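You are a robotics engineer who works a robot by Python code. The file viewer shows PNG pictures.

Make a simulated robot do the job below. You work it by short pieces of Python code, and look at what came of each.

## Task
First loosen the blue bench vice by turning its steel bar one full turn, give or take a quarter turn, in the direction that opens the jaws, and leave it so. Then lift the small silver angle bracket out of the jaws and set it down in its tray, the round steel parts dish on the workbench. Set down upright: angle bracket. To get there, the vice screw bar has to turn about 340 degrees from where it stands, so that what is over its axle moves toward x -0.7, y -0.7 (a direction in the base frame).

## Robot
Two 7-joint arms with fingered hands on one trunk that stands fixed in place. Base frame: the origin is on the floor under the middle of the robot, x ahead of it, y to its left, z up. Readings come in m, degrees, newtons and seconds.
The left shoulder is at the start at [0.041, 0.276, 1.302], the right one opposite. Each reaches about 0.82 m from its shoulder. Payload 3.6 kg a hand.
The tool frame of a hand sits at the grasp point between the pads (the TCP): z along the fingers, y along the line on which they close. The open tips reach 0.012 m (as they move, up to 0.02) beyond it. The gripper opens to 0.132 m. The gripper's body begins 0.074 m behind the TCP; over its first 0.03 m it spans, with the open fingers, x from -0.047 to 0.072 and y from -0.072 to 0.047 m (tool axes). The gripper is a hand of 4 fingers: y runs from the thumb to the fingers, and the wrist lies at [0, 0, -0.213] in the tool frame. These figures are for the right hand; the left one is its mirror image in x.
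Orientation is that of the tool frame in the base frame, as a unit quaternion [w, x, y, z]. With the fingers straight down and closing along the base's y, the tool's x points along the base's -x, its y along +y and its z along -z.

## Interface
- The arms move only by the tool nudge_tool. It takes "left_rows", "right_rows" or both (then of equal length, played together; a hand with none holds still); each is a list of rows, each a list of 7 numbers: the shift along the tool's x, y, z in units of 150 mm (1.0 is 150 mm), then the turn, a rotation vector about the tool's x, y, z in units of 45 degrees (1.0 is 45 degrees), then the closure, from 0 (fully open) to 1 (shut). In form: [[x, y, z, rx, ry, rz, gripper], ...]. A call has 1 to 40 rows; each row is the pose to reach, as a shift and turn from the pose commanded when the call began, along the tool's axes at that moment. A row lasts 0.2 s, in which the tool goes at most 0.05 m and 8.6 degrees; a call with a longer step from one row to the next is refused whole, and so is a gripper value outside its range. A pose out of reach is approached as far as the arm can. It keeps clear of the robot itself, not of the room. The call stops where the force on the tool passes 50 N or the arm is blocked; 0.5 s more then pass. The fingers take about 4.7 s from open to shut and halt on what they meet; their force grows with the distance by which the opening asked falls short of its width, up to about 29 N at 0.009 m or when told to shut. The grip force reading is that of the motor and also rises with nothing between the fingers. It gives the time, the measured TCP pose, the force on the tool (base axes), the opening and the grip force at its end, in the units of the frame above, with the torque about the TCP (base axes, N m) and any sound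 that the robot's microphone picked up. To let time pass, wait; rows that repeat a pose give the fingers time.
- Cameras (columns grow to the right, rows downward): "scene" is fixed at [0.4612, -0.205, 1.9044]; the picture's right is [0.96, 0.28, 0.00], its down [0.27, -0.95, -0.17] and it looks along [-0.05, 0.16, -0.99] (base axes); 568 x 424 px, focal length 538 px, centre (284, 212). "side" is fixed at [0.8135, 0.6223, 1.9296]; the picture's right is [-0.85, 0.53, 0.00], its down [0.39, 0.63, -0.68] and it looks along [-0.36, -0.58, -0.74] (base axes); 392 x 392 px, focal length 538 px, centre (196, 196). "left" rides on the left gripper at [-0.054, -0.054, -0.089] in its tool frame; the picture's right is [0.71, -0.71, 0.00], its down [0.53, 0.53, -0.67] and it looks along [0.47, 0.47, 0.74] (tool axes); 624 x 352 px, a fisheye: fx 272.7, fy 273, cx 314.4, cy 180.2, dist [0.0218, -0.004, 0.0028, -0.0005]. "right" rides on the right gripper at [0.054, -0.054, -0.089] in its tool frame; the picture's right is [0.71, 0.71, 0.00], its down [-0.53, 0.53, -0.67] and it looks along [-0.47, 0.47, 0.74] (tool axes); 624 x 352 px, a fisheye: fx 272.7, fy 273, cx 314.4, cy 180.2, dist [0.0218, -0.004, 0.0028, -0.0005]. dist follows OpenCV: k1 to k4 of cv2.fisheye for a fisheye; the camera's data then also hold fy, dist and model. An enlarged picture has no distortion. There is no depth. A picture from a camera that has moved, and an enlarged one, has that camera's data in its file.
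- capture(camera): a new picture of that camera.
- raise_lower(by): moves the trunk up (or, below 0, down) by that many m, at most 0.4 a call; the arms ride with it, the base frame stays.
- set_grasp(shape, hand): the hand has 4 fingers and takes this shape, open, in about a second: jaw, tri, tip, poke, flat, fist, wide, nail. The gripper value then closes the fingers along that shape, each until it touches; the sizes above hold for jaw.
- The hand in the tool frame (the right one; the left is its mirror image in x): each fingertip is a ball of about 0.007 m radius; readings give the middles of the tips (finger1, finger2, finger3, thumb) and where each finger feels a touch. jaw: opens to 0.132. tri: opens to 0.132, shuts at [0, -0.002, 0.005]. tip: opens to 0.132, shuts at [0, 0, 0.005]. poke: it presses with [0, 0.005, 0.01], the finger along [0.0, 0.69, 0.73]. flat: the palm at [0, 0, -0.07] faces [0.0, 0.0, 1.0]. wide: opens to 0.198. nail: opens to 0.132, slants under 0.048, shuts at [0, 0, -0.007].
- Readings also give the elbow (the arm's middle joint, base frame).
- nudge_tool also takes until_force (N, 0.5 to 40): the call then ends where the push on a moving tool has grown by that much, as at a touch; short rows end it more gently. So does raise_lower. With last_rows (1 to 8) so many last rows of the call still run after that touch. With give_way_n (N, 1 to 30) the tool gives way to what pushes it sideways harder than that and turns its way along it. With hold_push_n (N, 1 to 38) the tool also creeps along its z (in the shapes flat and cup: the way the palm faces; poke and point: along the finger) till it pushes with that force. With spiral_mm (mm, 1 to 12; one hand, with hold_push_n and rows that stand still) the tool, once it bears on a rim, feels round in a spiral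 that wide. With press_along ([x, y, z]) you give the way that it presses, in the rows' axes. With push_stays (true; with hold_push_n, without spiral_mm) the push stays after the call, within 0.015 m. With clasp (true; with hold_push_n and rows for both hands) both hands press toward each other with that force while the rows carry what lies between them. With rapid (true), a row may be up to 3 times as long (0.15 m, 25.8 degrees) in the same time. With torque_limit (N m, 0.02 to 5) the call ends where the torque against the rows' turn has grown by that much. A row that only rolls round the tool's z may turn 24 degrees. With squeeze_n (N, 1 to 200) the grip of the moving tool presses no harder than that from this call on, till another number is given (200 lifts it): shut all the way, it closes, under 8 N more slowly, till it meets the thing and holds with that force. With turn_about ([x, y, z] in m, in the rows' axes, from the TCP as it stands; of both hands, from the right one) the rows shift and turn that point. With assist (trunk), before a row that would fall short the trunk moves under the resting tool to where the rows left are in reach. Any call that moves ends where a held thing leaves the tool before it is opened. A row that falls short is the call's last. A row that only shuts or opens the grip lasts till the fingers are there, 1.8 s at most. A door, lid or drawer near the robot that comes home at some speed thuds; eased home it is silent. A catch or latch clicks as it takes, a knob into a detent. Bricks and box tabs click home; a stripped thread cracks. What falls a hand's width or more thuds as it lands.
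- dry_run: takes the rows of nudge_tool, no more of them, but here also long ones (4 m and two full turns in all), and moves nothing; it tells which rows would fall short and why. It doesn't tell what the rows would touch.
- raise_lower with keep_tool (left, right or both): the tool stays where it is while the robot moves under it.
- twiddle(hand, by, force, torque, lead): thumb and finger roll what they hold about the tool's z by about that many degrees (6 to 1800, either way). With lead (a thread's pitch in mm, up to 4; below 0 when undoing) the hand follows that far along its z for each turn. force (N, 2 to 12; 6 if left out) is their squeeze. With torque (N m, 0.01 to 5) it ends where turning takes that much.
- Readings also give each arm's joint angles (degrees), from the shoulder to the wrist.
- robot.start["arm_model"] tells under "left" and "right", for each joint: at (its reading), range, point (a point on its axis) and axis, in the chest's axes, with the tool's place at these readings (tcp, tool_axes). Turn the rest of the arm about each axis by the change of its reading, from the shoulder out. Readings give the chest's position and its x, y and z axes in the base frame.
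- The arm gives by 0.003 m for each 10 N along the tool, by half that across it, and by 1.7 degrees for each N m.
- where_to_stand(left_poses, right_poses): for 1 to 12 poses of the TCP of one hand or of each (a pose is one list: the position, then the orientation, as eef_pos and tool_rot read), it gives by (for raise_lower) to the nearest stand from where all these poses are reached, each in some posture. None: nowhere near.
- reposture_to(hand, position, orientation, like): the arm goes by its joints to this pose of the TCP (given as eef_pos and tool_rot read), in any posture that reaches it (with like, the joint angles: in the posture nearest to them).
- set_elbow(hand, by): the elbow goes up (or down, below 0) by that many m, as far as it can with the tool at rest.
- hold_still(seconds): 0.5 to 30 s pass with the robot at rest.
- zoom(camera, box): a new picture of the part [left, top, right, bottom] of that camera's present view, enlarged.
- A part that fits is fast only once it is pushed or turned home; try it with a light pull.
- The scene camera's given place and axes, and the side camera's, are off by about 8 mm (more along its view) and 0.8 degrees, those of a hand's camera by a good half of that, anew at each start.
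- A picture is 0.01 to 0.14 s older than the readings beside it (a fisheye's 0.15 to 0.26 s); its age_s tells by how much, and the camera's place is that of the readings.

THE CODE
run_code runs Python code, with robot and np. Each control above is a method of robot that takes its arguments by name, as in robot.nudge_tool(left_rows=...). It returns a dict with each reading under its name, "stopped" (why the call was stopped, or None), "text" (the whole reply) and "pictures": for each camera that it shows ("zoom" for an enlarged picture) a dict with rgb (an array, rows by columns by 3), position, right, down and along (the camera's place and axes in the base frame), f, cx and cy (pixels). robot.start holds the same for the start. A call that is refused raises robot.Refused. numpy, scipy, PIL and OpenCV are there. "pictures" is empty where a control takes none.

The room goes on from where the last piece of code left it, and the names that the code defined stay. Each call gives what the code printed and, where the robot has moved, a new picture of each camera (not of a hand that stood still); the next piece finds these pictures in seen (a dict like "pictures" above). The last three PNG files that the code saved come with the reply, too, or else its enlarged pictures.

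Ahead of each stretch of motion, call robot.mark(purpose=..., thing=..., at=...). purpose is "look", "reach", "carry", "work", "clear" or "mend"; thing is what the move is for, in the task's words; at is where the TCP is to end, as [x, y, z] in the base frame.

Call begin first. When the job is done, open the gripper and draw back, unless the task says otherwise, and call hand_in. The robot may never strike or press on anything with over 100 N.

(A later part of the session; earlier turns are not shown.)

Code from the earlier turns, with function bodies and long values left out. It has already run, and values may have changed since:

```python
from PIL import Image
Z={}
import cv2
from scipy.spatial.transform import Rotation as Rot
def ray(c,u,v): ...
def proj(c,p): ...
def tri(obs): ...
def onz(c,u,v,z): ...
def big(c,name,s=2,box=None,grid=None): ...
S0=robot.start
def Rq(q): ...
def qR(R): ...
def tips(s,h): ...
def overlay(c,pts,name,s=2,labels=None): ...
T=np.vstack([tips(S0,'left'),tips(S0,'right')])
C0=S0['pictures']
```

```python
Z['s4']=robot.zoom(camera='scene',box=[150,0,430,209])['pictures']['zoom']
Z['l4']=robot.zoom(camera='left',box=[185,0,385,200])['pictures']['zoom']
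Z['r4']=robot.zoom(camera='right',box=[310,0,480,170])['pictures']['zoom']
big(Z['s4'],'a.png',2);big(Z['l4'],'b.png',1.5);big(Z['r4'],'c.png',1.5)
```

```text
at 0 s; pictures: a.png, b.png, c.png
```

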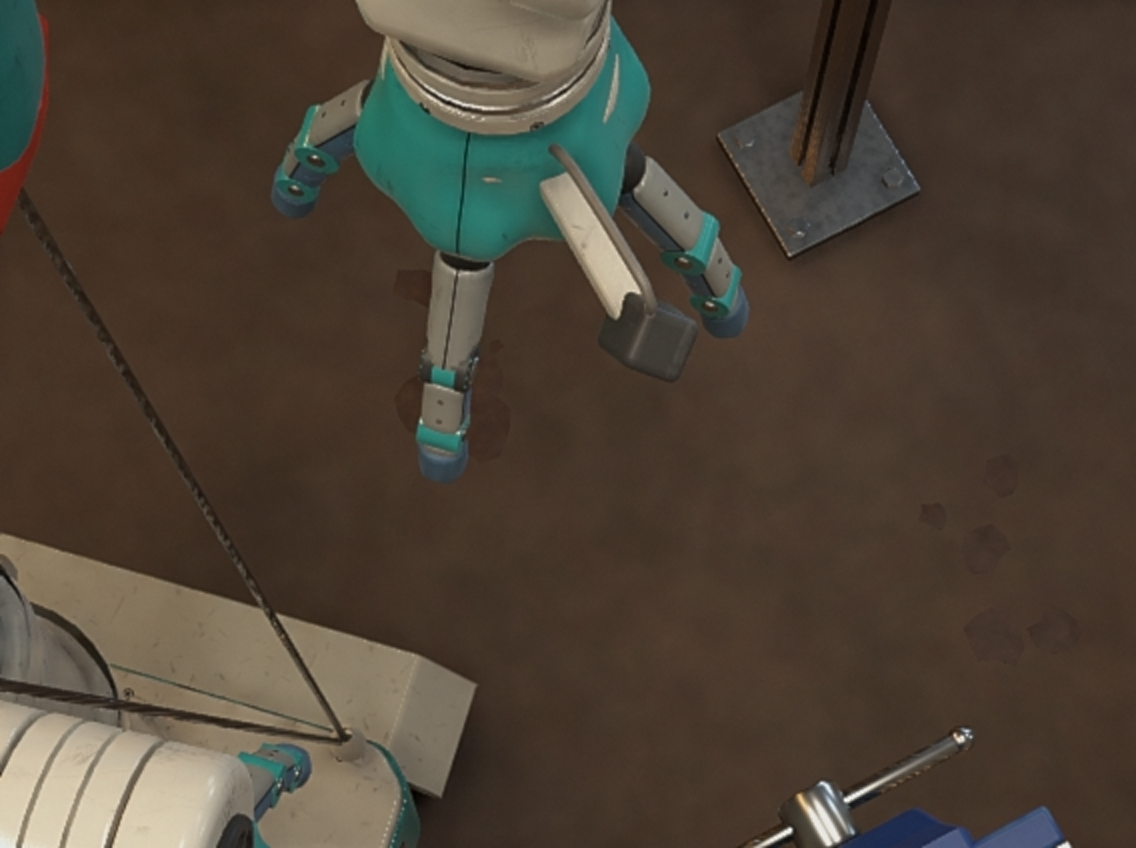

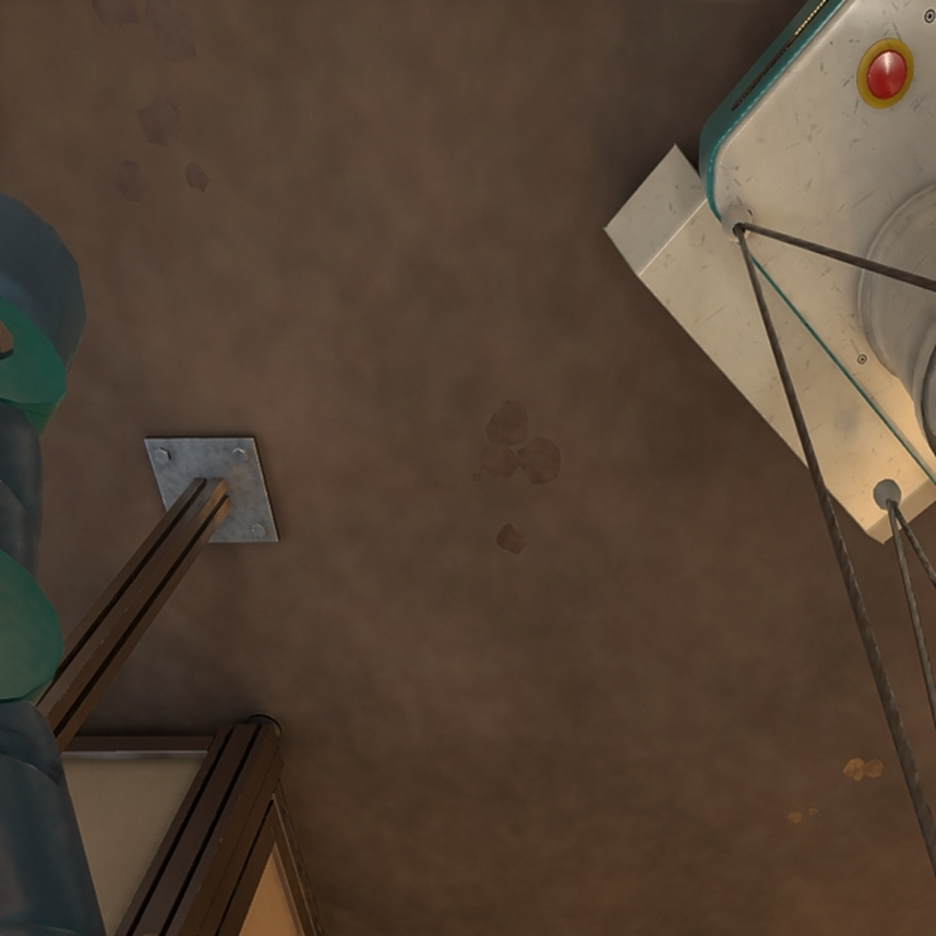

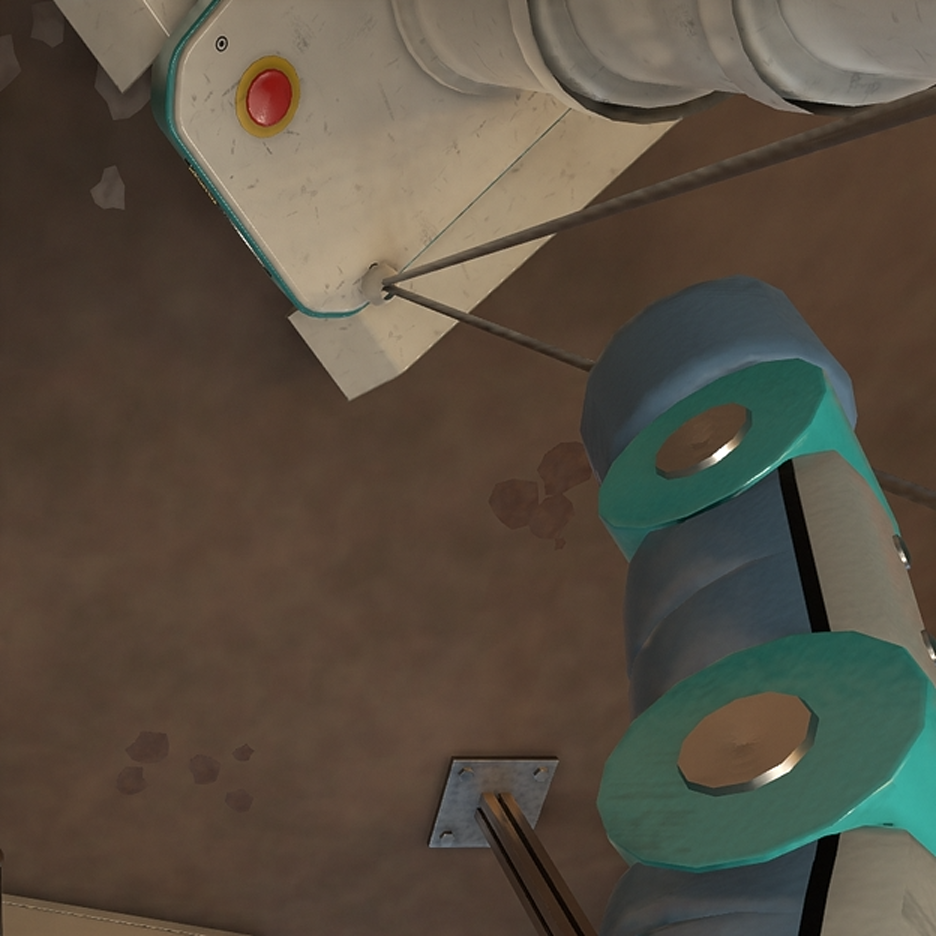

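```python
from scipy.optimize import least_squares
names={'s':'scene','d':'side','r':'right','l':'left'}
for k in Z: Z[k]['cam']=names[k[0]]
for k in C0: C0[k]['cam']=k
CAL={k:np.zeros(6) for k in names.values()}
def cor(c,cal=None):
    x=(cal or CAL)[c['cam']]
    R=np.array([c['right'],c['down'],c['along']]).T
    R2=R@Rot.from_rotvec(x[3:]).as_matrix()
    d=dict(c); d['position']=np.array(c['position'])+R@x[:3]; d['right'],d['down'],d['along']=R2.T
    return d
def o(c,u,v,s=1,sig=1.0): return (c,u/s,v/s,sig)   # sig in mrad
TL,TR=tips(S0,'left'),tips(S0,'right')
KN=[(TL[2],o(Z['sL'],184,325,2,2)),(TL[3],o(Z['sL'],428,760,2,2)),(TL[0],o(Z['sL'],892,522,2,2)),
    (TR[1],o(Z['sR'],610,91,2,2)),(TR[2],o(Z['sR'],849,546,2,2)),(TR[3],o(Z['sR'],384,798,2,2)),
    (TR[0],o(Z['dH'],453,237,2.5,1.5)),(TR[2],o(Z['dH'],80,385,2.5,1.5)),(TR[1],o(Z['dH'],390,435,2.5,1.5)),
    (TL[3],o(Z['dH'],523,561,2.5,1.5)),(TL[2],o(Z['dH'],882,618,2.5,1.5)),(TL[0],o(Z['dH'],456,813,2.5,1.5)),(TL[1],o(Z['dH'],837,880,2.5,1.5)),
    (TR[3],o(C0['right'],430,138,2.5,8)),(TR[0],o(C0['right'],1137,137,2.5,8)),(TR[2],o(C0['right'],567,587,2.5,5)),(TR[1],o(C0['right'],1005,587,2.5,5)),
    (TL[0],o(C0['left'],430,125,2.5,8)),(TL[3],o(C0['left'],1127,118,2.5,8)),(TL[1],o(C0['left'],566,571,2.5,5)),(TL[2],o(C0['left'],1001,571,2.5,5))]
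LM={
 'ballA':[o(Z['s1'],110.5,160),o(Z['d1'],992,486,3),o(Z['r1'],517,146)],
 'ballB':[o(Z['s1'],304,58.5),o(Z['d1'],815,1029,3),o(Z['r1'],526,405)],
 'movA':[o(Z['s2'],33,229),o(Z['d1'],668,239,3),o(Z['r2'],347,298)],
 'movB':[o(Z['s1'],376,133),o(Z['d1'],471,741,3),o(Z['r1'],346,538)],
 'fixA':[o(Z['s2'],119,385),o(Z['d1'],481,201,3),o(Z['r2'],67,298)],
 'fixB':[o(Z['s1'],413,197),o(Z['d1'],270,699,3)],
 'dog1':[o(Z['s3'],540,456,2),o(Z['d1'],465,190,3),o(Z['r3'],514,588,1.5)],
 'dog2':[o(Z['s3'],308,583.5,2),o(Z['d3'],575,240,2.5),o(Z['r3'],395,206,1.5)],
 'dog3':[o(Z['s3'],71,713,2),o(Z['d3'],641,88,2.5)],
 'bolt1':[o(Z['s3'],787,428,2),o(Z['r3'],477,839,1.5)],
 'bolt2':[o(Z['s3'],1045,285,2),o(Z['d3'],236,766,2.5)],
 'dish':[o(Z['s3'],649,609,2),o(Z['d1'],153,135,3)],
 'plate1':[o(Z['s4'],719,134,2),o(Z['l4'],278,542,1.5),o(Z['r4'],559,759,1.5)],
 'plate2':[o(Z['s4'],790,256,2),o(Z['l4'],253,437,1.5),o(Z['r4'],452,759,1.5)],
 'plate3':[o(Z['s4'],920,189,2),o(Z['l4'],144,438,1.5),o(Z['r4'],429,847,1.5)],
 'foot1':[o(Z['s4'],477,685,2),o(Z['l4'],604,229,1.5),o(Z['r4'],350,400,1.5)],
 'foot2':[o(Z['s4'],440,797,2),o(Z['l4'],676,144,1.5),o(Z['r4'],288,318,1.5)],
 'spot':[o(Z['s4'],933,516,2),o(Z['l4'],197,177,1.5),o(Z['r4'],244,752,1.5)],
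 'hole_top':[o(Z['d2'],195,108),o(Z['r2'],215,411,1,3)],
 'hole_mid':[o(Z['d2'],244,141),o(Z['r2'],320,354,1,3)],
 'hole_low':[o(Z['d2'],202,161),o(Z['r2'],249,302,1,3)],
 'brtop':[o(Z['s2'],208,237,1,1.5),o(Z['d2'],218,95,1,1.5),o(Z['r2'],255,453,1,1.5)],
 'bh1':[o(Z['s2'],261,241),o(Z['d2'],192,242)],
 'bh2':[o(Z['s2'],348,188),o(Z['d2'],169,308)],
}
ZK={'spot':0.0}
def BA(verbose=True):
    cams=list(CAL);L=list(LM)
    x0=np.concatenate([CAL[c] for c in cams]+[tri([(cor(c),u,v) for c,u,v,s in LM[k]])[0] for k in L])
    def ang(cal,p,ob):
        c,u,v,s=ob;cc=cor(c,cal);O,d=ray(cc,u,v);e=(p-O);e/=np.linalg.norm(e);return (e-d)*1000/s
    def res(x,rep=False):
        cal={c:x[6*i:6*i+6] for i,c in enumerate(cams)};r=[]
        for c in cams:
            k=1 if c in('scene','side') else .55
            r+=list(cal[c][:3]/(np.array([.008,.008,.014])*k))+list(cal[c][3:]/(np.radians(.8)*k))
        for p,ob in KN:
            a=ang(cal,p,ob);r+=list(a)
            if rep and np.linalg.norm(a)>1.5: print('kn',ob[0]['cam'],p,np.linalg.norm(a).round(1))
        for i,k in enumerate(L):
            p=x[24+3*i:27+3*i];aa=[ang(cal,p,ob) for ob in LM[k]]
            for a in aa:r+=list(a)
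            if k in ZK: r.append((p[2]-ZK[k])/0.002)
            if rep: print(k,p,[round(float(np.linalg.norm(a)),1) for a in aa])
        return np.array(r)
    s=least_squares(res,x0,loss='soft_l1',f_scale=2,x_scale=0.01)
    for i,c in enumerate(cams): CAL[c]=s.x[6*i:6*i+6]; print(c,CAL[c][:3]*1000,np.degrees(CAL[c][3:]))
    if verbose: res(s.x,True)
    return {k:s.x[24+3*i:27+3*i] for i,k in enumerate(L)}
W=BA()
for a,b in[('ballA','ballB'),('movA','movB'),('fixA','fixB'),('dog3','dog1'),('fixA','movA'),('fixB','movB')]:
    d=W[b]-W[a];print(a,b,np.linalg.norm(d).round(4),np.degrees(np.arctan2(d[1],d[0])).round(2),np.degrees(np.arcsin(d[2]/np.linalg.norm(d))).round(2))
print((W['ballA']+W['ballB'])/2)
```

```text
scene [-11.1097  -3.667   10.0778] [ 0.2141 -0.5639 -0.6901]
side [-0.517  -3.2831 -0.5244] [ 0.1032 -0.3704 -0.4436]
right [1.4144 1.0241 3.9801] [ 0.5045 -0.1639 -0.0231]
left [0.9557 3.4754 1.2712] [-0.2146 -0.5565 -0.0156]
kn scene [ 0.3179 -0.0826  1.186 ] 1.6
ballA [ 0.4516 -0.0431  0.931 ] [1.1, 0.6, 0.4]
ballB [0.5584 0.0643 0.9287] [0.6, 0.4, 0.2]
movA [ 0.5071 -0.0905  1.0065] [0.1, 0.3, 0.1]
movB [0.6064 0.0089 1.0068] [0.8, 0.2, 0.5]
fixA [ 0.5386 -0.1221  1.0067] [0.2, 0.5, 0.2]
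fixB [ 0.6383 -0.023   1.0063] [0.4, 0.5]
dog1 [ 0.5043 -0.2271  0.8839] [0.3, 0.1, 0.1]
dog2 [ 0.4207 -0.3112  0.8845] [0.4, 0.2, 0.2]
dog3 [ 0.3363 -0.3958  0.8836] [0.2, 0.2]
bolt1 [ 0.6049 -0.1833  0.9041] [0.1, 0.1]
bolt2 [ 0.6991 -0.0884  0.9037] [0.0, 0.0]
dish [ 0.5686 -0.2766  0.895 ] [0.0, 0.1]
plate1 [0.2938 0.8125 0.0083] [0.9, 0.5, 0.1]
plate2 [0.3927 0.7126 0.0092] [0.6, 0.3, 0.6]
plate3 [0.489  0.8071 0.0177] [0.2, 0.3, 0.3]
foot1 [0.2453 0.2227 0.09  ] [0.2, 0.0, 0.1]
foot2 [0.2466 0.1186 0.1005] [0.5, 0.2, 0.2]
spot [0.5844 0.5144 0.0001] [0.3, 0.3, 0.4]
hole_top [ 0.5566 -0.0854  0.994 ] [0.1, 0.1]
hole_mid [ 0.5449 -0.0745  0.9802] [0.0, 0.0]
hole_low [ 0.557  -0.0851  0.9654] [0.0, 0.0]
brtop [ 0.5503 -0.0789  1.0038] [0.3, 0.1, 0.1]
bh1 [ 0.5709 -0.0683  0.9479] [0.0, 0.0]
bh2 [ 0.5897 -0.0476  0.948 ] [0.1, 0.1]
ballA ballB 0.1515 45.16 -0.88
movA movB 0.1405 45.04 0.1
fixA fixB 0.1406 44.83 -0.18
dog3 dog1 0.2381 45.12 0.07
fixA movA 0.0446 134.84 -0.29
fixB movB 0.0451 135.0 0.6
[0.505  0.0106 0.9298]
at 0 s; pictures: none, as the robot has not moved
```

```python
e_=np.array([1,1,0])/2**.5; n_=np.array([-1,1,0])/2**.5; z_=np.array([0,0,1.])
HUB=(W['ballA']+W['ballB'])/2
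AM=S0['arm_model']
def fk(h,q,s=S0):
    m=AM[h];R=np.eye(3);t=np.zeros(3);pts=[]
    for i in range(7):
        a=np.array(m['axis'][i]);a=a/np.linalg.norm(a);p=np.array(m['point'][i])
        pts.append(R@p+t)
        Ri=Rot.from_rotvec(a*np.radians(q[i]-m['at'][i])).as_matrix()
        t=t+R@(p-Ri@p);R=R@Ri
    Cx=np.array(s['chest axes']).T;c=np.array(s['chest position'])
    return Cx@(R@np.array(m['tcp'])+t)+c, Cx@R@np.array(m['tool_axes']).T, np.array(pts)@Cx.T+c
print(fk('left',AM['left']['at'])[0],fk('right',AM['right']['at'])[0])
def ik(h,p,R,q0,s=S0,fix=None,free7=False,w=1e-4):
    lo,hi=np.array(AM[h]['range']).T.copy()
    if free7: lo[6]=-720;hi[6]=720
    q0=np.clip(q0,lo+1e-3,hi-1e-3)
    def f(q):
        P_,R_,_=fk(h,q,s)
        r=list((P_-p)*10)+list(Rot.from_matrix(R_@R.T).as_rotvec()*3)+list((q-q0)*w)
        if fix: r.append((q[fix[0]]-fix[1])*0.05)
        return r
    r=least_squares(f,q0,bounds=(lo,hi));return r.x,float(np.linalg.norm(r.fun[:6]))
def Rbar(phi):
    # tool z into the vice; phi=0: tool x along +e (bar), rolled by phi about tool z
    zt=-n_;xt=e_;yt=np.cross(zt,xt)
    return np.array([xt,yt,zt]).T@Rot.from_rotvec([0,0,np.radians(phi)]).as_matrix()
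print(Rbar(0))
q=np.array(AM['left']['at'])
for j2 in range(70,-24,-10):
    q,err=ik('left',HUB,Rbar(0),q,fix=(1,j2),free7=True)
    print(q.round(1),round(err,4),fk('left',q)[2][3])
```

```text
[0.3405 0.0967 1.2319] [ 0.3172 -0.1548  1.1928]
[[ 0.7071  0.      0.7071]
 [ 0.7071  0.     -0.7071]
 [ 0.      1.      0.    ]]
[  49.1   49.6  -90.   103.8  -73.8  -33.4 -223.1] 0.9957 [0.2462 0.4718 1.1532]
[  48.6   44.8  -90.    99.1  -74.7  -35.  -222.8] 0.7481 [0.2525 0.4516 1.1369]
[  48.    39.9  -90.    94.   -76.1  -36.7 -222. ] 0.5023 [0.2569 0.4302 1.1214]
[  47.3   35.   -90.    88.3  -78.   -38.5 -220.5] 0.2568 [0.2596 0.4074 1.1066]
[  46.6   29.8  -90.    81.8  -80.7  -40.3 -217.9] 0.0094 [0.2605 0.3827 1.0926]
[  71.7   20.  -129.3   80.9  -56.1  -68.7 -204.3] 0.0 [0.3305 0.3067 1.1789]
[  80.3   10.  -146.    80.5  -42.9  -79.7 -194.5] 0.0 [0.3391 0.2482 1.2055]
[  80.     5.2 -147.    77.5  -37.2  -81.  -194.6] 0.2294 [0.3331 0.2243 1.1972]
[  79.7    0.8 -147.    75.2  -31.4  -81.8 -195.8] 0.4763 [0.3258 0.2027 1.1904]
[  80.7   -3.6 -147.    74.6  -24.2  -83.1 -197.4] 0.7275 [0.3184 0.1791 1.1903]
at 0 s; pictures: none, as the robot has not moved
```

```python
q=np.array([46.6,29.8,-90,81.8,-80.7,-40.3,-217.9+360])
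for j3 in range(-140,40,10):
    q,err=ik('left',HUB,Rbar(0),q,fix=(2,j3),free7=True)
    print(q.round(1),round(err,4),fk('left',q)[2][3])
R0=Rq(S0['left_tool_rot'])
for phi in (-90,-10,80):
    print(phi,np.degrees(Rot.from_matrix(R0.T@Rbar(phi)).as_rotvec()))
```

```text
[  77.5   14.  -140.    80.6  -47.9  -75.9  161.7] 0.0 [0.3381 0.2706 1.1974]
[  72.1   19.6 -130.    80.9  -55.6  -69.2  156.1] 0.0 [0.3312 0.3045 1.1803]
[  66.2   24.1 -120.    81.2  -62.4  -62.1  151.4] 0.0 [0.3188 0.3329 1.1602]
[  59.9   27.2 -110.    81.3  -68.7  -54.9  147.5] 0.0 [0.3023 0.3552 1.1382]
[  53.3   29.  -100.    81.5  -74.7  -47.7  144.5] 0.0 [0.2826 0.3715 1.1153]
[ 46.6  29.6 -90.   81.5 -80.9 -40.4 142.2] 0.0 [0.2605 0.3817 1.092 ]
[ 39.9  29.  -80.   81.5 -87.7 -32.9 140.9] 0.0 [0.2363 0.3859 1.0688]
[ 33.3  27.2 -70.   81.3 -96.1 -25.3 141.5] 0.0 [0.2106 0.3838 1.0462]
[  27.    24.   -60.    81.1 -108.8  -17.6  146.2] 0.0 [0.1838 0.3749 1.0248]
[  21.1   19.6  -50.    80.9 -135.2  -10.5  164.3] 0.0001 [0.1569 0.3587 1.0055]
[  16.    14.6  -42.1   82.3 -164.    -5.8  185.3] 0.1167 [0.1313 0.3378 0.9902]
[ 11.2   7.1 -30.   80.4 -62.4  14.3  73.6] 0.0003 [0.1076 0.3042 0.9785]
[  7.8  -0.7 -20.   80.1 -81.1  23.1  82.5] 0.0 [0.089  0.2679 0.9737]
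[  5.5  -8.9 -10.   80.  -92.3  32.2  83.6] 0.0 [0.0769 0.2289 0.9759]
[   4.8  -17.    -0.    79.9 -100.8   41.    81.9] 0.0 [0.0718 0.1911 0.9843]
[   6.2  -23.     9.4   78.9 -106.1   48.4   78.8] 0.0461 [0.0766 0.1646 0.9948]
[  11.4  -23.    17.3   72.9 -104.7   54.2   74.3] 0.2642 [0.0992 0.1664 0.999 ]
[  17.5  -23.    26.4   65.3 -104.5   59.6   68.6] 0.466 [0.1247 0.1676 1.0062]
-90 [ 35.239  -85.0042  35.3094]
-10 [ -31.932  -101.3787   94.2298]
80 [  99.7819   51.9803 -107.0928]
at 0 s; pictures: none, as the robot has not moved
```

```python
PHI0=-20
pre=HUB+n_*0.07
qa=np.array(AM['left']['at'])
for j3 in (-80,-90,-100,-110,-120,-130):
    qb,err=ik('left',pre,Rbar(PHI0),np.array([55,29,-100,95,-74,-47,165.]),fix=(2,j3),free7=True)
    print(qb.round(1),err,fk('left',qb)[2][3])
qb,err=ik('left',pre,Rbar(PHI0),np.array([55,29,-100,95,-74,-47,165.]),fix=(2,-95),free7=True)
Rp=None
for t in np.linspace(0,1,11):
    p,R,pts=fk('left',qa+(qb-qa)*t)
    print(round(t,1),p,R[:,2],'wrist',pts[5],'elb',pts[3], '' if Rp is None else np.degrees(Rot.from_matrix(Rp.T@R).magnitude()).round(1));Rp=R
def mkrows(p0,R0,poses):
    return [list(map(float,np.r_[R0.T@(p-p0)/0.15,Rot.from_matrix(R0.T@R).as_rotvec()/np.radians(45),g])) for p,R,g in poses]
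p0=np.array(S0['left_eef_pos'])
poses=[(p0+(pre-p0)*t,fk('left',qa+(qb-qa)*t)[1],0) for t in np.linspace(0,1,16)[1:]]
poses+=[(HUB,Rbar(PHI0),0)]+[(HUB,Rbar(a),0) for a in list(range(10,300,30))+list(range(300,345,5))]
r=robot.dry_run(left_rows=mkrows(p0,R0,poses));print(len(poses),r['text'],r.keys())
```

```text
[ 33.5  38.9 -80.   94.  -89.4 -35.  157.9] 6.839646891046228e-06 [0.2008 0.4406 1.0716]
[ 40.7  39.5 -90.   94.1 -83.7 -42.7 158.6] 4.073929216373082e-06 [0.2285 0.4368 1.0937]
[  48.    38.9 -100.    94.1  -78.6  -50.3  160.2] 2.68428636855413e-06 [0.2548 0.4269 1.1156]
[  55.2   37.  -110.    93.9  -73.6  -58.   162.6] 2.6853714237000574e-06 [0.2793 0.4109 1.1373]
[  62.1   33.7 -120.    93.7  -68.2  -65.8  165.7] 4.366372719934858e-06 [0.3017 0.3882 1.1584]
[  68.6   29.  -130.    93.5  -62.2  -73.8  169.7] 7.2851461839431825e-06 [0.3207 0.3583 1.1784]
0.0 [0.3405 0.0967 1.2319] [-0.0002 -0.0002 -1.    ] wrist [0.3404 0.0968 1.4448] elb [0.3219 0.3808 1.3922] 
0.1 [0.3504 0.0567 1.1922] [-0.0913 -0.2128 -0.9728] wrist [0.3698 0.1021 1.3993] elb [0.3279 0.3861 1.3623] 24.2
0.2 [0.3635 0.021  1.1582] [-0.1377 -0.4149 -0.8994] wrist [0.3928 0.1094 1.3497] elb [0.3308 0.3915 1.3317] 24.6
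0.3 [ 0.3803 -0.0079  1.128 ] [-0.1339 -0.594  -0.7933] wrist [0.4087 0.1185 1.2969] elb [0.3305 0.3972 1.3009] 24.8
0.4 [ 0.4    -0.0281  1.0996] [-0.0809 -0.7394 -0.6684] wrist [0.4171 0.1293 1.242 ] elb [0.327  0.4028 1.2701] 24.8
0.5 [ 0.4209 -0.0383  1.0717] [ 0.0142 -0.8435 -0.537 ] wrist [0.4177 0.1413 1.186 ] elb [0.3203 0.4085 1.2397] 24.5
0.6 [ 0.4404 -0.0376  1.0432] [ 0.1407 -0.9018 -0.4086] wrist [0.4104 0.1543 1.1302] elb [0.3105 0.414  1.2101] 24.0
0.7 [ 0.456  -0.0264  1.014 ] [ 0.2858 -0.9137 -0.2891] wrist [0.3951 0.1681 1.0757] elb [0.2976 0.4192 1.1814] 23.3
0.8 [ 0.4651 -0.0054  0.9847] [ 0.4361 -0.8814 -0.1814] wrist [0.3722 0.1822 1.0234] elb [0.2817 0.4241 1.1541] 22.5
0.9 [0.4654 0.0241 0.9562] [ 0.5799 -0.8102 -0.0857] wrist [0.3419 0.1965 0.9745] elb [0.2631 0.4286 1.1284] 21.7
1.0 [0.4555 0.0601 0.9298] [ 0.7071 -0.7071 -0.    ] wrist [0.3049 0.2107 0.9299] elb [0.2419 0.4326 1.1047] 20.8
35 left hand would fall short: row 12, 13, 14, 15, 16, 17, 18, 19, 26, 27, 28, 29, 30, 31, 32, 33, 34, 35 (row 12: the arm would meet the robot's body; short by 0.005 m and 84.0 degrees; another posture of the arm reaches the last pose; with assist the robot looks for a place from which the rows are in reach)
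left fingertips at the last pose, as now bent (base frame): [[0.46, -0.042, 0.956], [0.526, 0.024, 1.0], [0.557, 0.055, 0.906], [0.491, -0.011, 0.862]] dict_keys(['stopped', 'text', 'left hand would fall short', 'left fingertips at the last pose, as now bent (base frame)', 'pictures'])
at 0 s; pictures: scene, side
```

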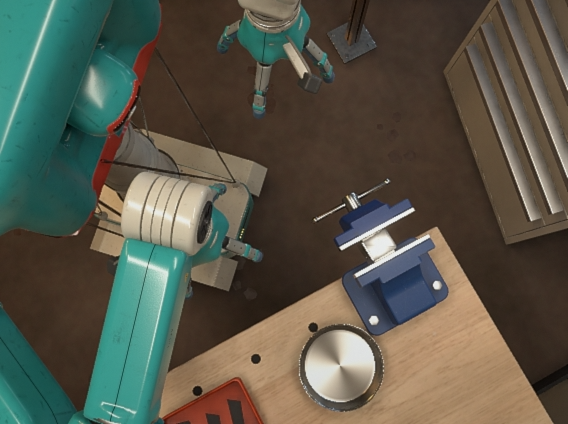

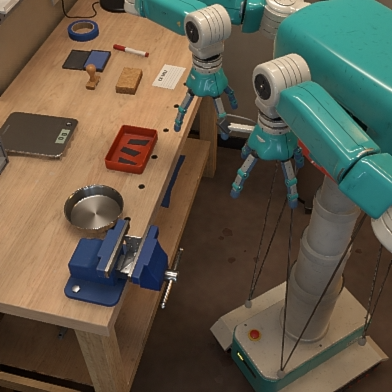

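```python
def seg(a,b,n=8): return np.linspace(a,b,n)
def handpts(h,r=0.073):
    L=[]
    for d in ([1,0],[0,1],[-1,0],[0,-1]):
        d=np.array(d,float)
        L+=[seg(np.r_[d*0.035,-0.075],np.r_[d*(r*0.5+0.027),-0.032],5),seg(np.r_[d*(r*0.5+0.027),-0.032],np.r_[d*r,0.005],5)]
    sx=-1 if h=='left' else 1
    L+=[seg([sx*0.02,-0.02,-0.12],[sx*0.066,-0.066,-0.095],6)]
    return np.vstack(L)
def vice(a,b,z): return HUB*[1,1,0]+e_*a+n_*b+z_*z
VP=np.vstack([seg(vice(-0.085,0,.93),vice(.085,0,.93),30)]+[seg(vice(-w,b,z),vice(w,b,z),15) for w,b,z in [(.014,.012,.93),(.04,-.018,.955),(.04,-.018,.90),(.04,-.045,1.007),(.07,-.055,1.007)]])
RH=handpts('right')@Rq(S0['right_tool_rot']).T+S0['right_eef_pos']
from scipy.spatial.distance import cdist
for dn,dz,de in [(0.07,0,0),(0.10,0,0),(0.12,0,0),(0.10,0.04,0),(0.12,0.04,0),(0.12,0.06,0),(0.14,0.04,0),(0.10,0.08,0),(0.12,0.04,0.03),(0.10,0.04,0.03)]:
    pre=HUB+n_*dn+z_*dz+e_*de
    qb,err=ik('left',pre,Rbar(PHI0),np.array([55,29,-100,95,-74,-47,165.]),fix=(2,-100),free7=True)
    dv=[];dr=[]
    for t in np.linspace(0,1,41):
        p,R,pts=fk('left',qa+(qb-qa)*t);H=handpts('left')@R.T+p
        dv.append(cdist(H,VP).min());dr.append(cdist(H,RH).min())
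    print(dn,dz,de,qb.round(0),round(min(dv),3),round(min(dr),3),np.argmin(dr)/40)
```

```text
0.07 0 0 [  48.   39. -100.   94.  -79.  -50.  160.] 0.008 0.037 0.275
0.1 0 0 [  45.   43. -100.   98.  -81.  -51.  159.] 0.016 0.042 0.275
0.12 0 0 [  44.   46. -100.  101.  -83.  -52.  159.] 0.026 0.047 0.275
0.1 0.04 0 [  49.   47. -100.  107.  -75.  -51.  154.] 0.042 0.034 0.3
0.12 0.04 0 [  47.   50. -100.  109.  -77.  -51.  154.] 0.051 0.04 0.3
0.12 0.06 0 [  49.   52. -100.  113.  -74.  -51.  152.] 0.065 0.036 0.325
0.14 0.04 0 [  45.   52. -100.  112.  -80.  -51.  154.] 0.06 0.046 0.3
0.1 0.08 0 [  53.   51. -100.  114.  -69.  -51.  150.] 0.068 0.025 0.35
0.12 0.04 0.03 [  49.   52. -100.  106.  -80.  -50.  161.] 0.047 0.049 0.275
0.1 0.04 0.03 [  51.   49. -100.  104.  -78.  -49.  161.] 0.036 0.044 0.275
at 0 s; pictures: none, as the robot has not moved
```

```python
def smooth(t): return t*t*(3-2*t)
def test(poses,label):
    try:
        r=robot.dry_run(left_rows=mkrows(p0,R0,poses));print(label,len(poses),r['text'].split('\n')[0][:260])
    except robot.Refused as ex: print(label,'refused',ex)
for j3 in (-100,-125):
  pre=HUB+n_*0.12+z_*0.04+e_*0.02
  qb,err=ik('left',pre,Rbar(PHI0),np.array([55,29,-100,95,-74,-47,165.]),fix=(2,j3),free7=True)
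  for mode in ('fk','lin'):
    poses=[((p0+(pre-p0)*t) if mode=='lin' else fk('left',qa+(qb-qa)*t)[0],fk('left',qa+(qb-qa)*t)[1],0) for t in np.linspace(0,1,21)[1:]]
    poses+=[(HUB,Rbar(PHI0),0)]
    test(poses,(j3,mode))
# plain slerps to the four start rolls, then the roll
for k in range(4):
    ph=PHI0+90*k
    rv=Rot.from_matrix(R0.T@Rbar(ph)).as_rotvec()
    pre=HUB+n_*0.07
    poses=[(p0+(pre-p0)*t,R0@Rot.from_rotvec(rv*t).as_matrix(),0) for t in np.linspace(0,1,10)[1:]]+[(HUB,Rbar(ph),0)]
    poses+=[(HUB,Rbar(ph+a),0) for a in range(15,361,15)]
    test(poses,('slerp',ph,np.degrees(np.linalg.norm(rv)).round()))
```

```text
(-100, 'fk') 21 left hand would fall short: row 16, 17, 18, 19, 20, 21 (row 16: the arm would meet the robot's body; short by 0.004 m and 77.0 degrees; another posture of the arm reaches the last pose; with assist the robot looks for a place from which the rows are in reach)
(-100, 'lin') 21 left hand would fall short: row 16, 17, 18, 19, 20, 21 (row 16: joint 5 at its end (1 is at the shoulder); short by 0.004 m and 90.0 degrees; another posture of the arm reaches the last pose; with assist the robot looks for a place from which the rows are in r
(-125, 'fk') 21 left hand would fall short: row 16, 17, 18, 19, 20, 21 (row 16: the arm would meet the robot's body; short by 0.004 m and 74.0 degrees; another posture of the arm reaches the last pose; with assist the robot looks for a place from which the rows are in reach)
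(-125, 'lin') 21 left hand would fall short: row 16, 17, 18, 19, 20, 21 (row 16: joint 5 at its end (1 is at the shoulder); short by 0.004 m and 87.0 degrees; another posture of the arm reaches the last pose; with assist the robot looks for a place from which the rows are in r
('slerp', -20, np.float64(136.0)) 34 left hand would fall short: row 6, 7, 8, 9, 10, 11, 12, 13, 14, 15, 29, 30, 31, 32, 33, 34 (row 6: the arm would meet the robot's body; short by 0.023 m and 10.0 degrees; another posture of the arm reaches the last pose; with assist the robot looks for a place
('slerp', 70, np.float64(162.0)) 34 left hand would fall short: row 23, 24, 25, 26, 27, 28, 29, 30, 31, 32, 33, 34 (row 23: joint 7 at its end (1 is at the shoulder); short by 0.002 m and 5.0 degrees; another posture of the arm reaches the last pose; with assist the robot looks for a place from 
('slerp', 160, np.float64(107.0)) 34 left hand would fall short: row 24, 25, 26, 27, 28, 29, 30, 31, 32, 33, 34 (row 24: joint 5, 7 at its end (1 is at the shoulder); short by 0.002 m and 9.0 degrees; another posture of the arm reaches the last pose; with assist the robot looks for a place from w
('slerp', 250, np.float64(93.0)) 34 left hand would fall short: row 18, 19, 20, 21, 22, 23, 24, 25, 26, 27, 28, 29, 30, 31, 32 (row 18: joint 5, 7 at its end (1 is at the shoulder); short by 0.002 m and 9.0 degrees; another posture of the arm reaches the last pose; with assist the robot looks fo
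at 0 s; pictures: scene, side
```

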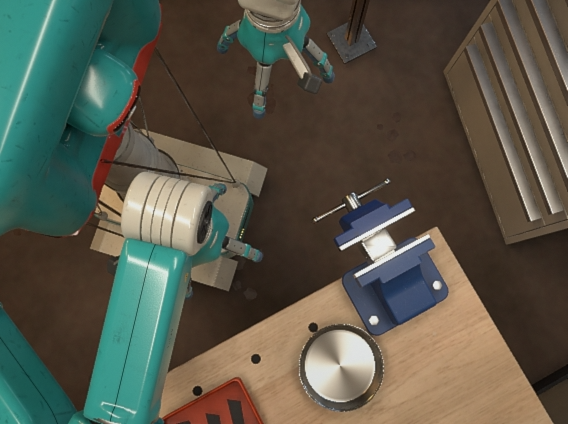

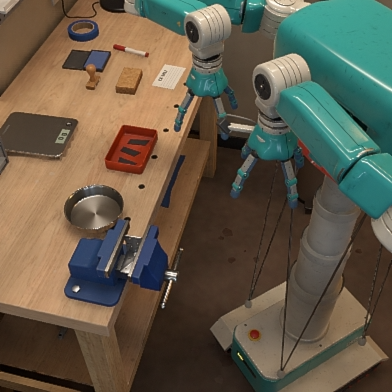

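```python
def mkrows(p0,R0,poses):
    rows=[];prev=np.zeros(3)
    for p,R,g in poses:
        rv=Rot.from_matrix(R0.T@R).as_rotvec();a=np.linalg.norm(rv)
        if a>1e-9:
            rv=min([rv/a*(a+2*np.pi*k) for k in(-1,0,1)],key=lambda v:np.linalg.norm(v-prev))
        prev=rv
        rows.append(list(map(float,np.r_[R0.T@(p-p0)/0.15,rv/np.radians(45),g])))
    return rows
for j3 in (-100,-125):
  pre=HUB+n_*0.10+z_*0.02
  qb,err=ik('left',pre,Rbar(PHI0),np.array([55,29,-100,95,-74,-47,165.]),fix=(2,j3),free7=True)
  for mode in ('fk','lin'):
    poses=[((p0+(pre-p0)*t) if mode=='lin' else fk('left',qa+(qb-qa)*t)[0],fk('left',qa+(qb-qa)*t)[1],0) for t in np.linspace(0,1,15)[1:]]
    poses+=[(HUB,Rbar(PHI0),0)]
    A=list(range(0,300,20))+list(range(300,350,5))
    poses+=[(HUB,Rbar(a),0) for a in A]
    test(poses,(j3,mode))
print(list(zip(range(16,41),A)))
```

```text
(-100, 'fk') 40 every row is in reach
(-100, 'lin') 40 left hand would fall short: row 29, 30, 31, 32, 33, 34, 35, 36, 37, 38, 39, 40 (row 29: joint 7 at its end (1 is at the shoulder); short by 0.0 m and 3.0 degrees; another posture of the arm reaches the last pose; with assist the robot looks for a place from wh
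(-125, 'fk') 40 every row is in reach
(-125, 'lin') 40 left hand would fall short: row 29, 30, 31, 32, 33, 34, 35, 36, 37, 38, 39, 40 (row 29: joint 7 at its end (1 is at the shoulder); short by 0.0 m and 3.0 degrees; another posture of the arm reaches the last pose; with assist the robot looks for a place from wh
[(16, 0), (17, 20), (18, 40), (19, 60), (20, 80), (21, 100), (22, 120), (23, 140), (24, 160), (25, 180), (26, 200), (27, 220), (28, 240), (29, 260), (30, 280), (31, 300), (32, 305), (33, 310), (34, 315), (35, 320), (36, 325), (37, 330), (38, 335), (39, 340), (40, 345)]
at 0 s; pictures: scene, side
```

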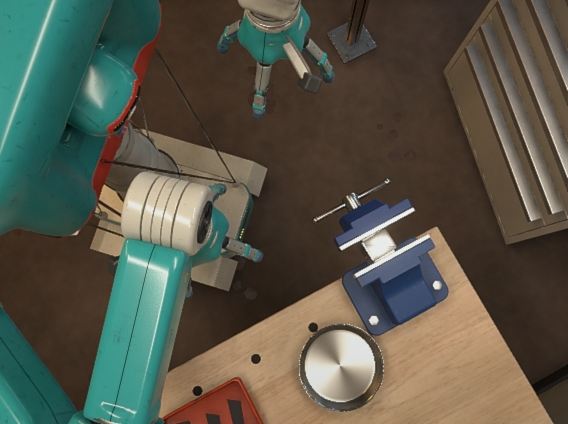

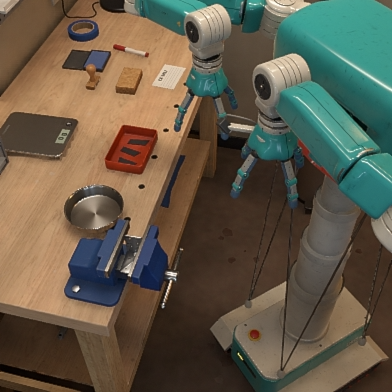

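```python
def resample(fn,dp=0.035,da=8.0,N=400):
    ts=np.linspace(0,1,N);PP=[fn(t) for t in ts]
    c=[0]
    for a,b in zip(PP[:-1],PP[1:]):
        c.append(c[-1]+max(np.linalg.norm(b[0]-a[0])/dp,np.degrees(Rot.from_matrix(a[1].T@b[1]).magnitude())/da,1e-9))
    n=int(np.ceil(c[-1]))
    return [fn(t) for t in np.interp(np.linspace(0,c[-1],n+1)[1:],c,ts)]
g0=np.array([55,29,-100,95,-74,-47,165.])
pre=HUB+n_*0.06
qb,_=ik('left',pre,Rbar(PHI0),g0,fix=(2,-100),free7=True)
qc,_=ik('left',HUB+n_*0.16+z_*0.01+e_*0.02,Rbar(PHI0),g0,fix=(2,-100),free7=True)
GC=0.2
def path(t):
    p,R,_=fk('left',qa+(qc-qa)*t+(qb-qc)*t**8)
    return p,R,GC*t
AP=resample(path,dp=0.022,da=8.2)
for p,R,g in AP:
    H=handpts('left',0.073-0.066*g)@R.T+p
    print(p,round(cdist(H,VP).min(),3),round(cdist(H,RH).min(),3))
test(AP+[(HUB,Rbar(PHI0),GC)]+[(HUB,Rbar(a),GC) for a in (45,110,170,230,290,335)],'full')
```

```text
[0.3443 0.0855 1.217 ] 0.262 0.106
[0.3483 0.0747 1.2027] 0.246 0.101
[0.3525 0.0643 1.1893] 0.232 0.1
[0.3569 0.0546 1.1764] 0.218 0.104
[0.3616 0.0455 1.1642] 0.202 0.09
[0.3664 0.0371 1.1524] 0.186 0.076
[0.3715 0.0295 1.1411] 0.171 0.067
[0.3767 0.0227 1.1302] 0.155 0.063
[0.3821 0.0168 1.1196] 0.141 0.067
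[0.3877 0.0119 1.1092] 0.126 0.075
[0.3932 0.008  1.0991] 0.113 0.087
[0.3988 0.0051 1.0892] 0.101 0.102
[0.4043 0.0033 1.0794] 0.09 0.118
[0.4096 0.0026 1.0698] 0.081 0.131
[0.4148 0.003  1.0602] 0.075 0.133
[0.4196 0.0045 1.0508] 0.074 0.137
[0.4241 0.0071 1.0414] 0.073 0.143
[0.4282 0.0107 1.0321] 0.067 0.15
[0.4318 0.0153 1.0228] 0.058 0.158
[0.4349 0.0207 1.0137] 0.051 0.168
[0.4376 0.0268 1.0046] 0.048 0.18
[0.4398 0.0335 0.9955] 0.049 0.192
[0.4417 0.0403 0.9865] 0.054 0.206
[0.4435 0.0471 0.9775] 0.06 0.22
[0.4454 0.0532 0.9683] 0.066 0.236
[0.4477 0.0581 0.9589] 0.065 0.251
[0.4509 0.0607 0.9493] 0.063 0.267
[0.4556 0.0597 0.9395] 0.062 0.271
[0.4626 0.0531 0.9298] 0.059 0.276
full 36 left hand would fall short: row 35, 36 (row 35: joint 7 at its end (1 is at the shoulder); short by 0.0 m and 27.0 degrees; another posture of the arm reaches the last pose; with assist the robot looks for a place from which the rows are in reach)
at 0 s; pictures: scene, side
```

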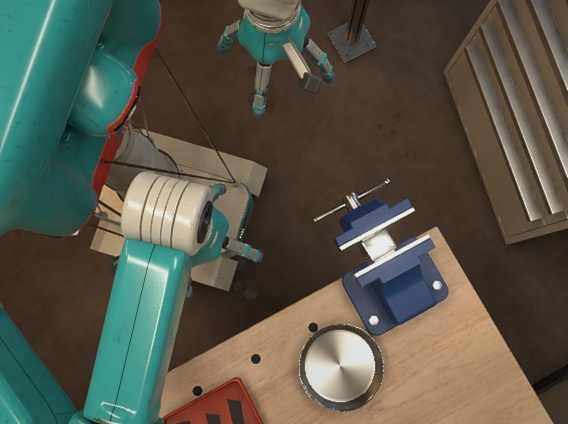

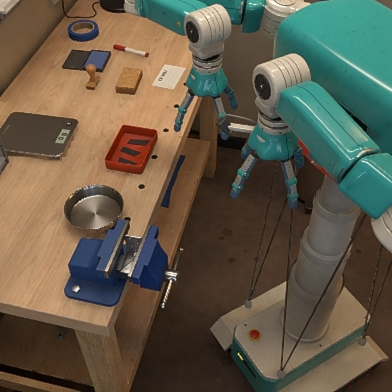

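```python
def mkpath(j3,dn,de,pw,lag7=0):
    qb,_=ik('left',pre,Rbar(PHI0),g0,fix=(2,j3),free7=True)
    qc,_=ik('left',HUB+n_*dn+z_*0.01+e_*de,Rbar(PHI0),g0,fix=(2,j3),free7=True)
    def path(t):
        q=qa+(qc-qa)*t+(qb-qc)*t**pw
        q[4]+=lag7*4*t*(1-t)
        p,R,_=fk('left',q)
        return p,R,GC*t
    return resample(path,dp=0.025,da=8.2,N=150)
for j3 in (-100,-115,-130):
  for dn,de in ((0.16,0.02),(0.13,0.02)):
    for l in (-12,0,12):
        A_=mkpath(j3,dn,de,8,l)
        HH=[handpts('left',0.073-0.066*g)@R.T+p for p,R,g in A_]
        dv=min(cdist(H,VP).min() for H in HH);dr=min(cdist(H,RH).min() for H in HH)
        r=robot.dry_run(left_rows=mkrows(p0,R0,A_+[(HUB,Rbar(PHI0),GC)]+[(HUB,Rbar(a),GC) for a in (45,110,170,230,290,335)]))
        print(j3,dn,de,l,len(A_),round(dv,3),round(dr,3),r['text'][:130].split('\n')[0])
```

```text
-100 0.16 0.02 -12 30 0.047 0.081 left hand would fall short: row 36, 37 (row 36: joint 7 at its end (1 is at the shoulder); short by 0.0 m and 27.0 degrees; anothe
-100 0.16 0.02 0 29 0.048 0.063 left hand would fall short: row 35, 36 (row 35: joint 7 at its end (1 is at the shoulder); short by 0.0 m and 27.0 degrees; anothe
-100 0.16 0.02 12 29 0.05 0.048 every row is in reach
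-100 0.13 0.02 -12 30 0.034 0.074 left hand would fall short: row 36, 37 (row 36: joint 7 at its end (1 is at the shoulder); short by 0.0 m and 27.0 degrees; anothe
-100 0.13 0.02 0 29 0.034 0.056 every row is in reach
-100 0.13 0.02 12 29 0.036 0.04 every row is in reach
-115 0.16 0.02 -12 30 0.043 0.074 left hand would fall short: row 36, 37 (row 36: joint 7 at its end (1 is at the shoulder); short by 0.0 m and 27.0 degrees; anothe
-115 0.16 0.02 0 29 0.043 0.057 every row is in reach
-115 0.16 0.02 12 29 0.045 0.041 every row is in reach
-115 0.13 0.02 -12 30 0.031 0.067 left hand would fall short: row 36, 37 (row 36: joint 7 at its end (1 is at the shoulder); short by 0.0 m and 27.0 degrees; anothe
-115 0.13 0.02 0 29 0.03 0.049 every row is in reach
-115 0.13 0.02 12 29 0.031 0.033 every row is in reach
-130 0.16 0.02 -12 30 0.044 0.066 left hand would fall short: row 36, 37 (row 36: joint 7 at its end (1 is at the shoulder); short by 0.0 m and 27.0 degrees; anothe
-130 0.16 0.02 0 29 0.041 0.05 every row is in reach
-130 0.16 0.02 12 30 0.043 0.035 every row is in reach
-130 0.13 0.02 -12 29 0.036 0.058 left hand would fall short: row 35, 36 (row 35: joint 7 at its end (1 is at the shoulder); short by 0.0 m and 27.0 degrees; anothe
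-130 0.13 0.02 0 29 0.033 0.042 every row is in reach
-130 0.13 0.02 12 30 0.034 0.027 every row is in reach
at 0 s; pictures: scene, side
```

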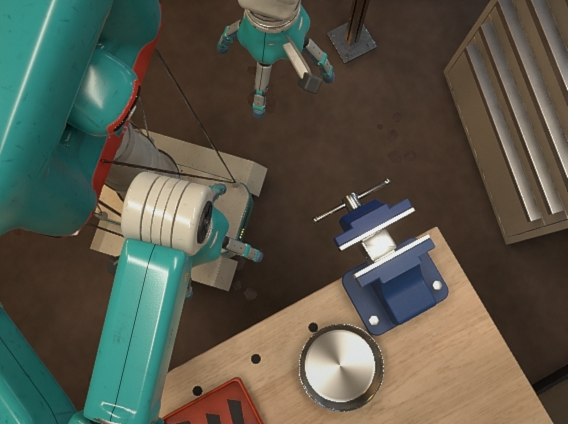

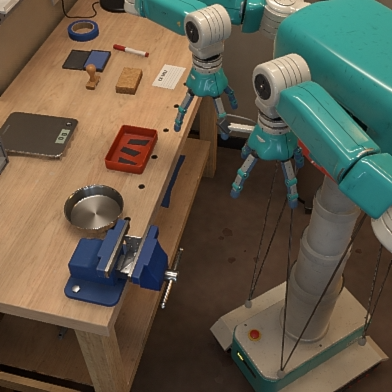

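```python
def mkpath(j3,dn,de,pw,l):
    qb,_=ik('left',pre,Rbar(PHI0),g0,fix=(2,j3),free7=True)
    qc,_=ik('left',HUB+n_*dn+z_*0.01+e_*de,Rbar(PHI0),g0,fix=(2,j3),free7=True)
    def path(t):
        q=qa+(qc-qa)*t+(qb-qc)*t**pw
        q[4]+=l*t**4*(1-t)**2/0.02195
        p,R,_=fk('left',q)
        return p,R,GC*t
    return resample(path,dp=0.025,da=8.2,N=200)
for j3 in (-105,-115):
    for l in (5,10,15):
        A_=mkpath(j3,0.16,0.02,8,l)
        HH=[handpts('left',0.073-0.066*g)@R.T+p for p,R,g in A_]
        dv=min(cdist(H,VP).min() for H in HH);dr=min(cdist(H,RH).min() for H in HH)
        dvc=min(cdist(H[-6:],VP).min() for H in HH);drc=min(cdist(H[-6:],RH).min() for H in HH)
        r=robot.dry_run(left_rows=mkrows(p0,R0,A_+[(HUB,Rbar(PHI0),GC)]+[(HUB,Rbar(a),GC) for a in (45,110,170,230,290,335)]))
        print(j3,l,len(A_),np.round([dv,dr,dvc,drc],3),r['text'][:130].split('\n')[0])
```

```text
-105 5 29 [0.047 0.06  0.154 0.185] every row is in reach
-105 10 29 [0.049 0.059 0.158 0.185] every row is in reach
-105 15 30 [0.051 0.058 0.16  0.185] every row is in reach
-115 5 29 [0.044 0.056 0.151 0.184] every row is in reach
-115 10 29 [0.045 0.055 0.155 0.184] every row is in reach
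-115 15 30 [0.047 0.054 0.159 0.184] every row is in reach
at 0 s; pictures: scene, side
```

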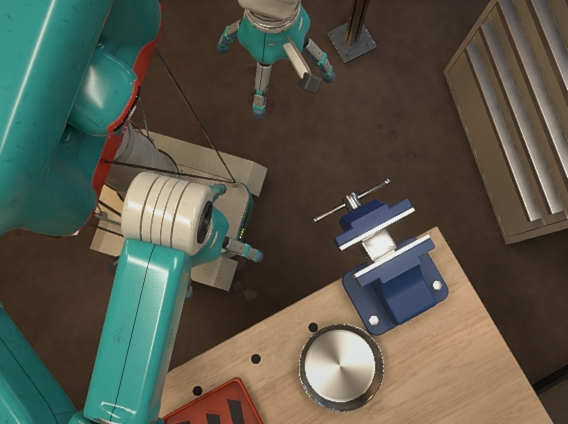

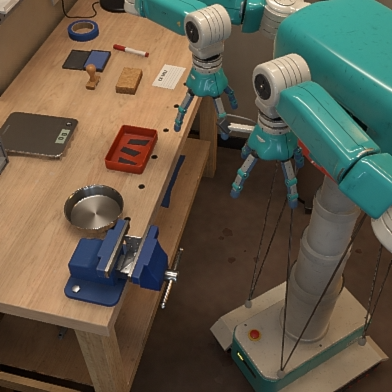

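```python
GC=0.17
AP=mkpath(-110,0.16,0.02,8,10)
CMD={'left':(p0.copy(),R0.copy()),'right':(np.array(S0['right_eef_pos']),Rq(S0['right_tool_rot']))}
def show(r,h):
    print('stopped:',r['stopped'],'t',r['clock'])
    for k in r:
        if k.startswith(h+'_') or k not in('text','pictures','stopped','clock') and not k.startswith(('left_','right_')): print('  ',k,r[k])
def go(h,poses,**kw):
    global S
    r=robot.nudge_tool(**{h+'_rows':mkrows(*CMD[h],poses)},**kw)
    if r['stopped']: CMD[h]=(np.array(r[h+'_eef_pos']),Rq(r[h+'_tool_rot']))
    else: CMD[h]=(poses[-1][0].copy(),poses[-1][1].copy())
    S=r;show(r,h);return r
d=robot.dry_run(left_rows=mkrows(p0,R0,AP+[(HUB,Rbar(PHI0),GC)]+[(HUB,Rbar(a),GC) for a in (45,110,170,230,290,335)]))
print(d['text'])
if d['text'].startswith('every'):
    robot.mark(purpose='reach',thing='vice screw bar',at=[float(x) for x in HUB])
    r=go('left',AP);print(pre,qR(Rbar(PHI0)))
```

```text
every row is in reach
left fingertips at the last pose, as now bent (base frame): [[0.462, -0.04, 0.962], [0.53, 0.028, 0.997], [0.556, 0.053, 0.9], [0.487, -0.015, 0.865]]
stopped: None t 7.0
   left_eef_pos [0.4632, 0.052, 0.9302]
   left_tool_rot [0.691, 0.597, 0.38, 0.152]
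   left_wrist_force [0.5, 0.3, -0.2]
   left_ft_torque [0.0, -0.02, 0.02]
   left_grip_width 0.1088
   left_finger_force 0.0
   left_shape jaw
   left_fingertips [[-0.0622, 0.0003, 0.0048], [0.0001, 0.0614, 0.0048], [0.062, -0.0003, 0.0045], [0.0004, -0.0611, 0.0045]]
   left_joint angles [21.9, 33.3, -61.9, 92.6, -103.7, -20.0, 161.2]
   left_elbow [0.1538, 0.4251, 1.0336]
   left joints allow a turn about the tool's z of [360.0, -10.0]
   trunk travel left (down, up) [-0.556, 0.12]
   chest position [0.0016, 0.0008, 1.2778]
   chest axes [[1.0, 0.0001, -0.0045], [-0.0001, 1.0, 0.0], [0.0045, 0.0, 1.0]]
[0.4626 0.0531 0.9298] [0.6903455270798549, 0.5963678105290182, 0.37992819659091526, 0.15304591873303097]
at 7 s; pictures: scene, left, side
```

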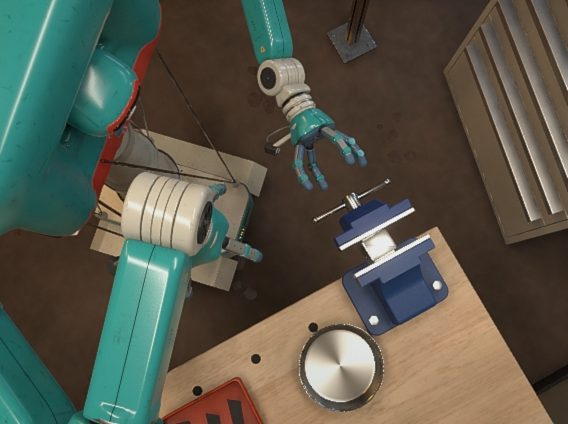

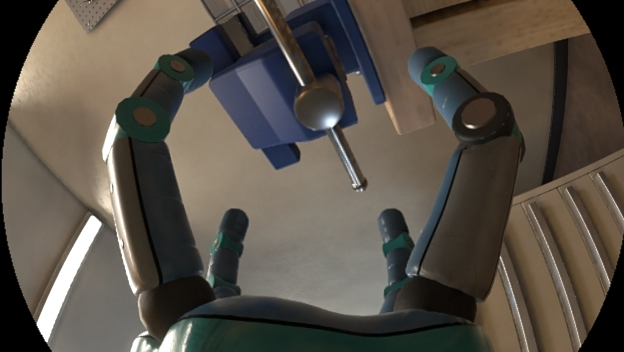

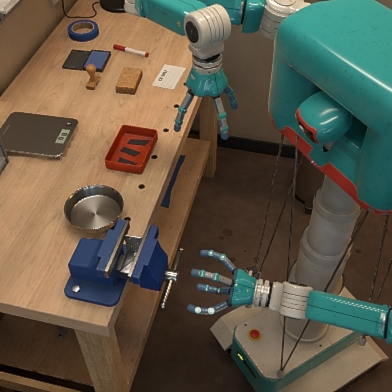

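```python
S1=S
def zm(k,box):
    Z[k]=robot.zoom(camera=names[k[0]],box=box)['pictures']['zoom'];Z[k]['cam']=names[k[0]];return Z[k]
zm('l5',[190,0,410,220]);zm('s5',[270,120,430,240]);zm('d5',[130,215,250,335])
T1=tips(S1,'left')
pts=[W['ballA'],W['ballB'],HUB+n_*0.0115,*T1]+[vice(a,-0.018,z) for a in(-.04,.04) for z in(.905,.955)]
lab=['A','B','H','f1','f2','f3','th','c','c','c','c']
overlay(cor(Z['l5']),pts,'a.png',1.6,lab);overlay(cor(Z['s5']),pts,'b.png',2,lab);overlay(cor(Z['d5']),pts,'c.png',2.5,lab)
```

```text
at 7 s; pictures: a.png, b.png, c.png
```

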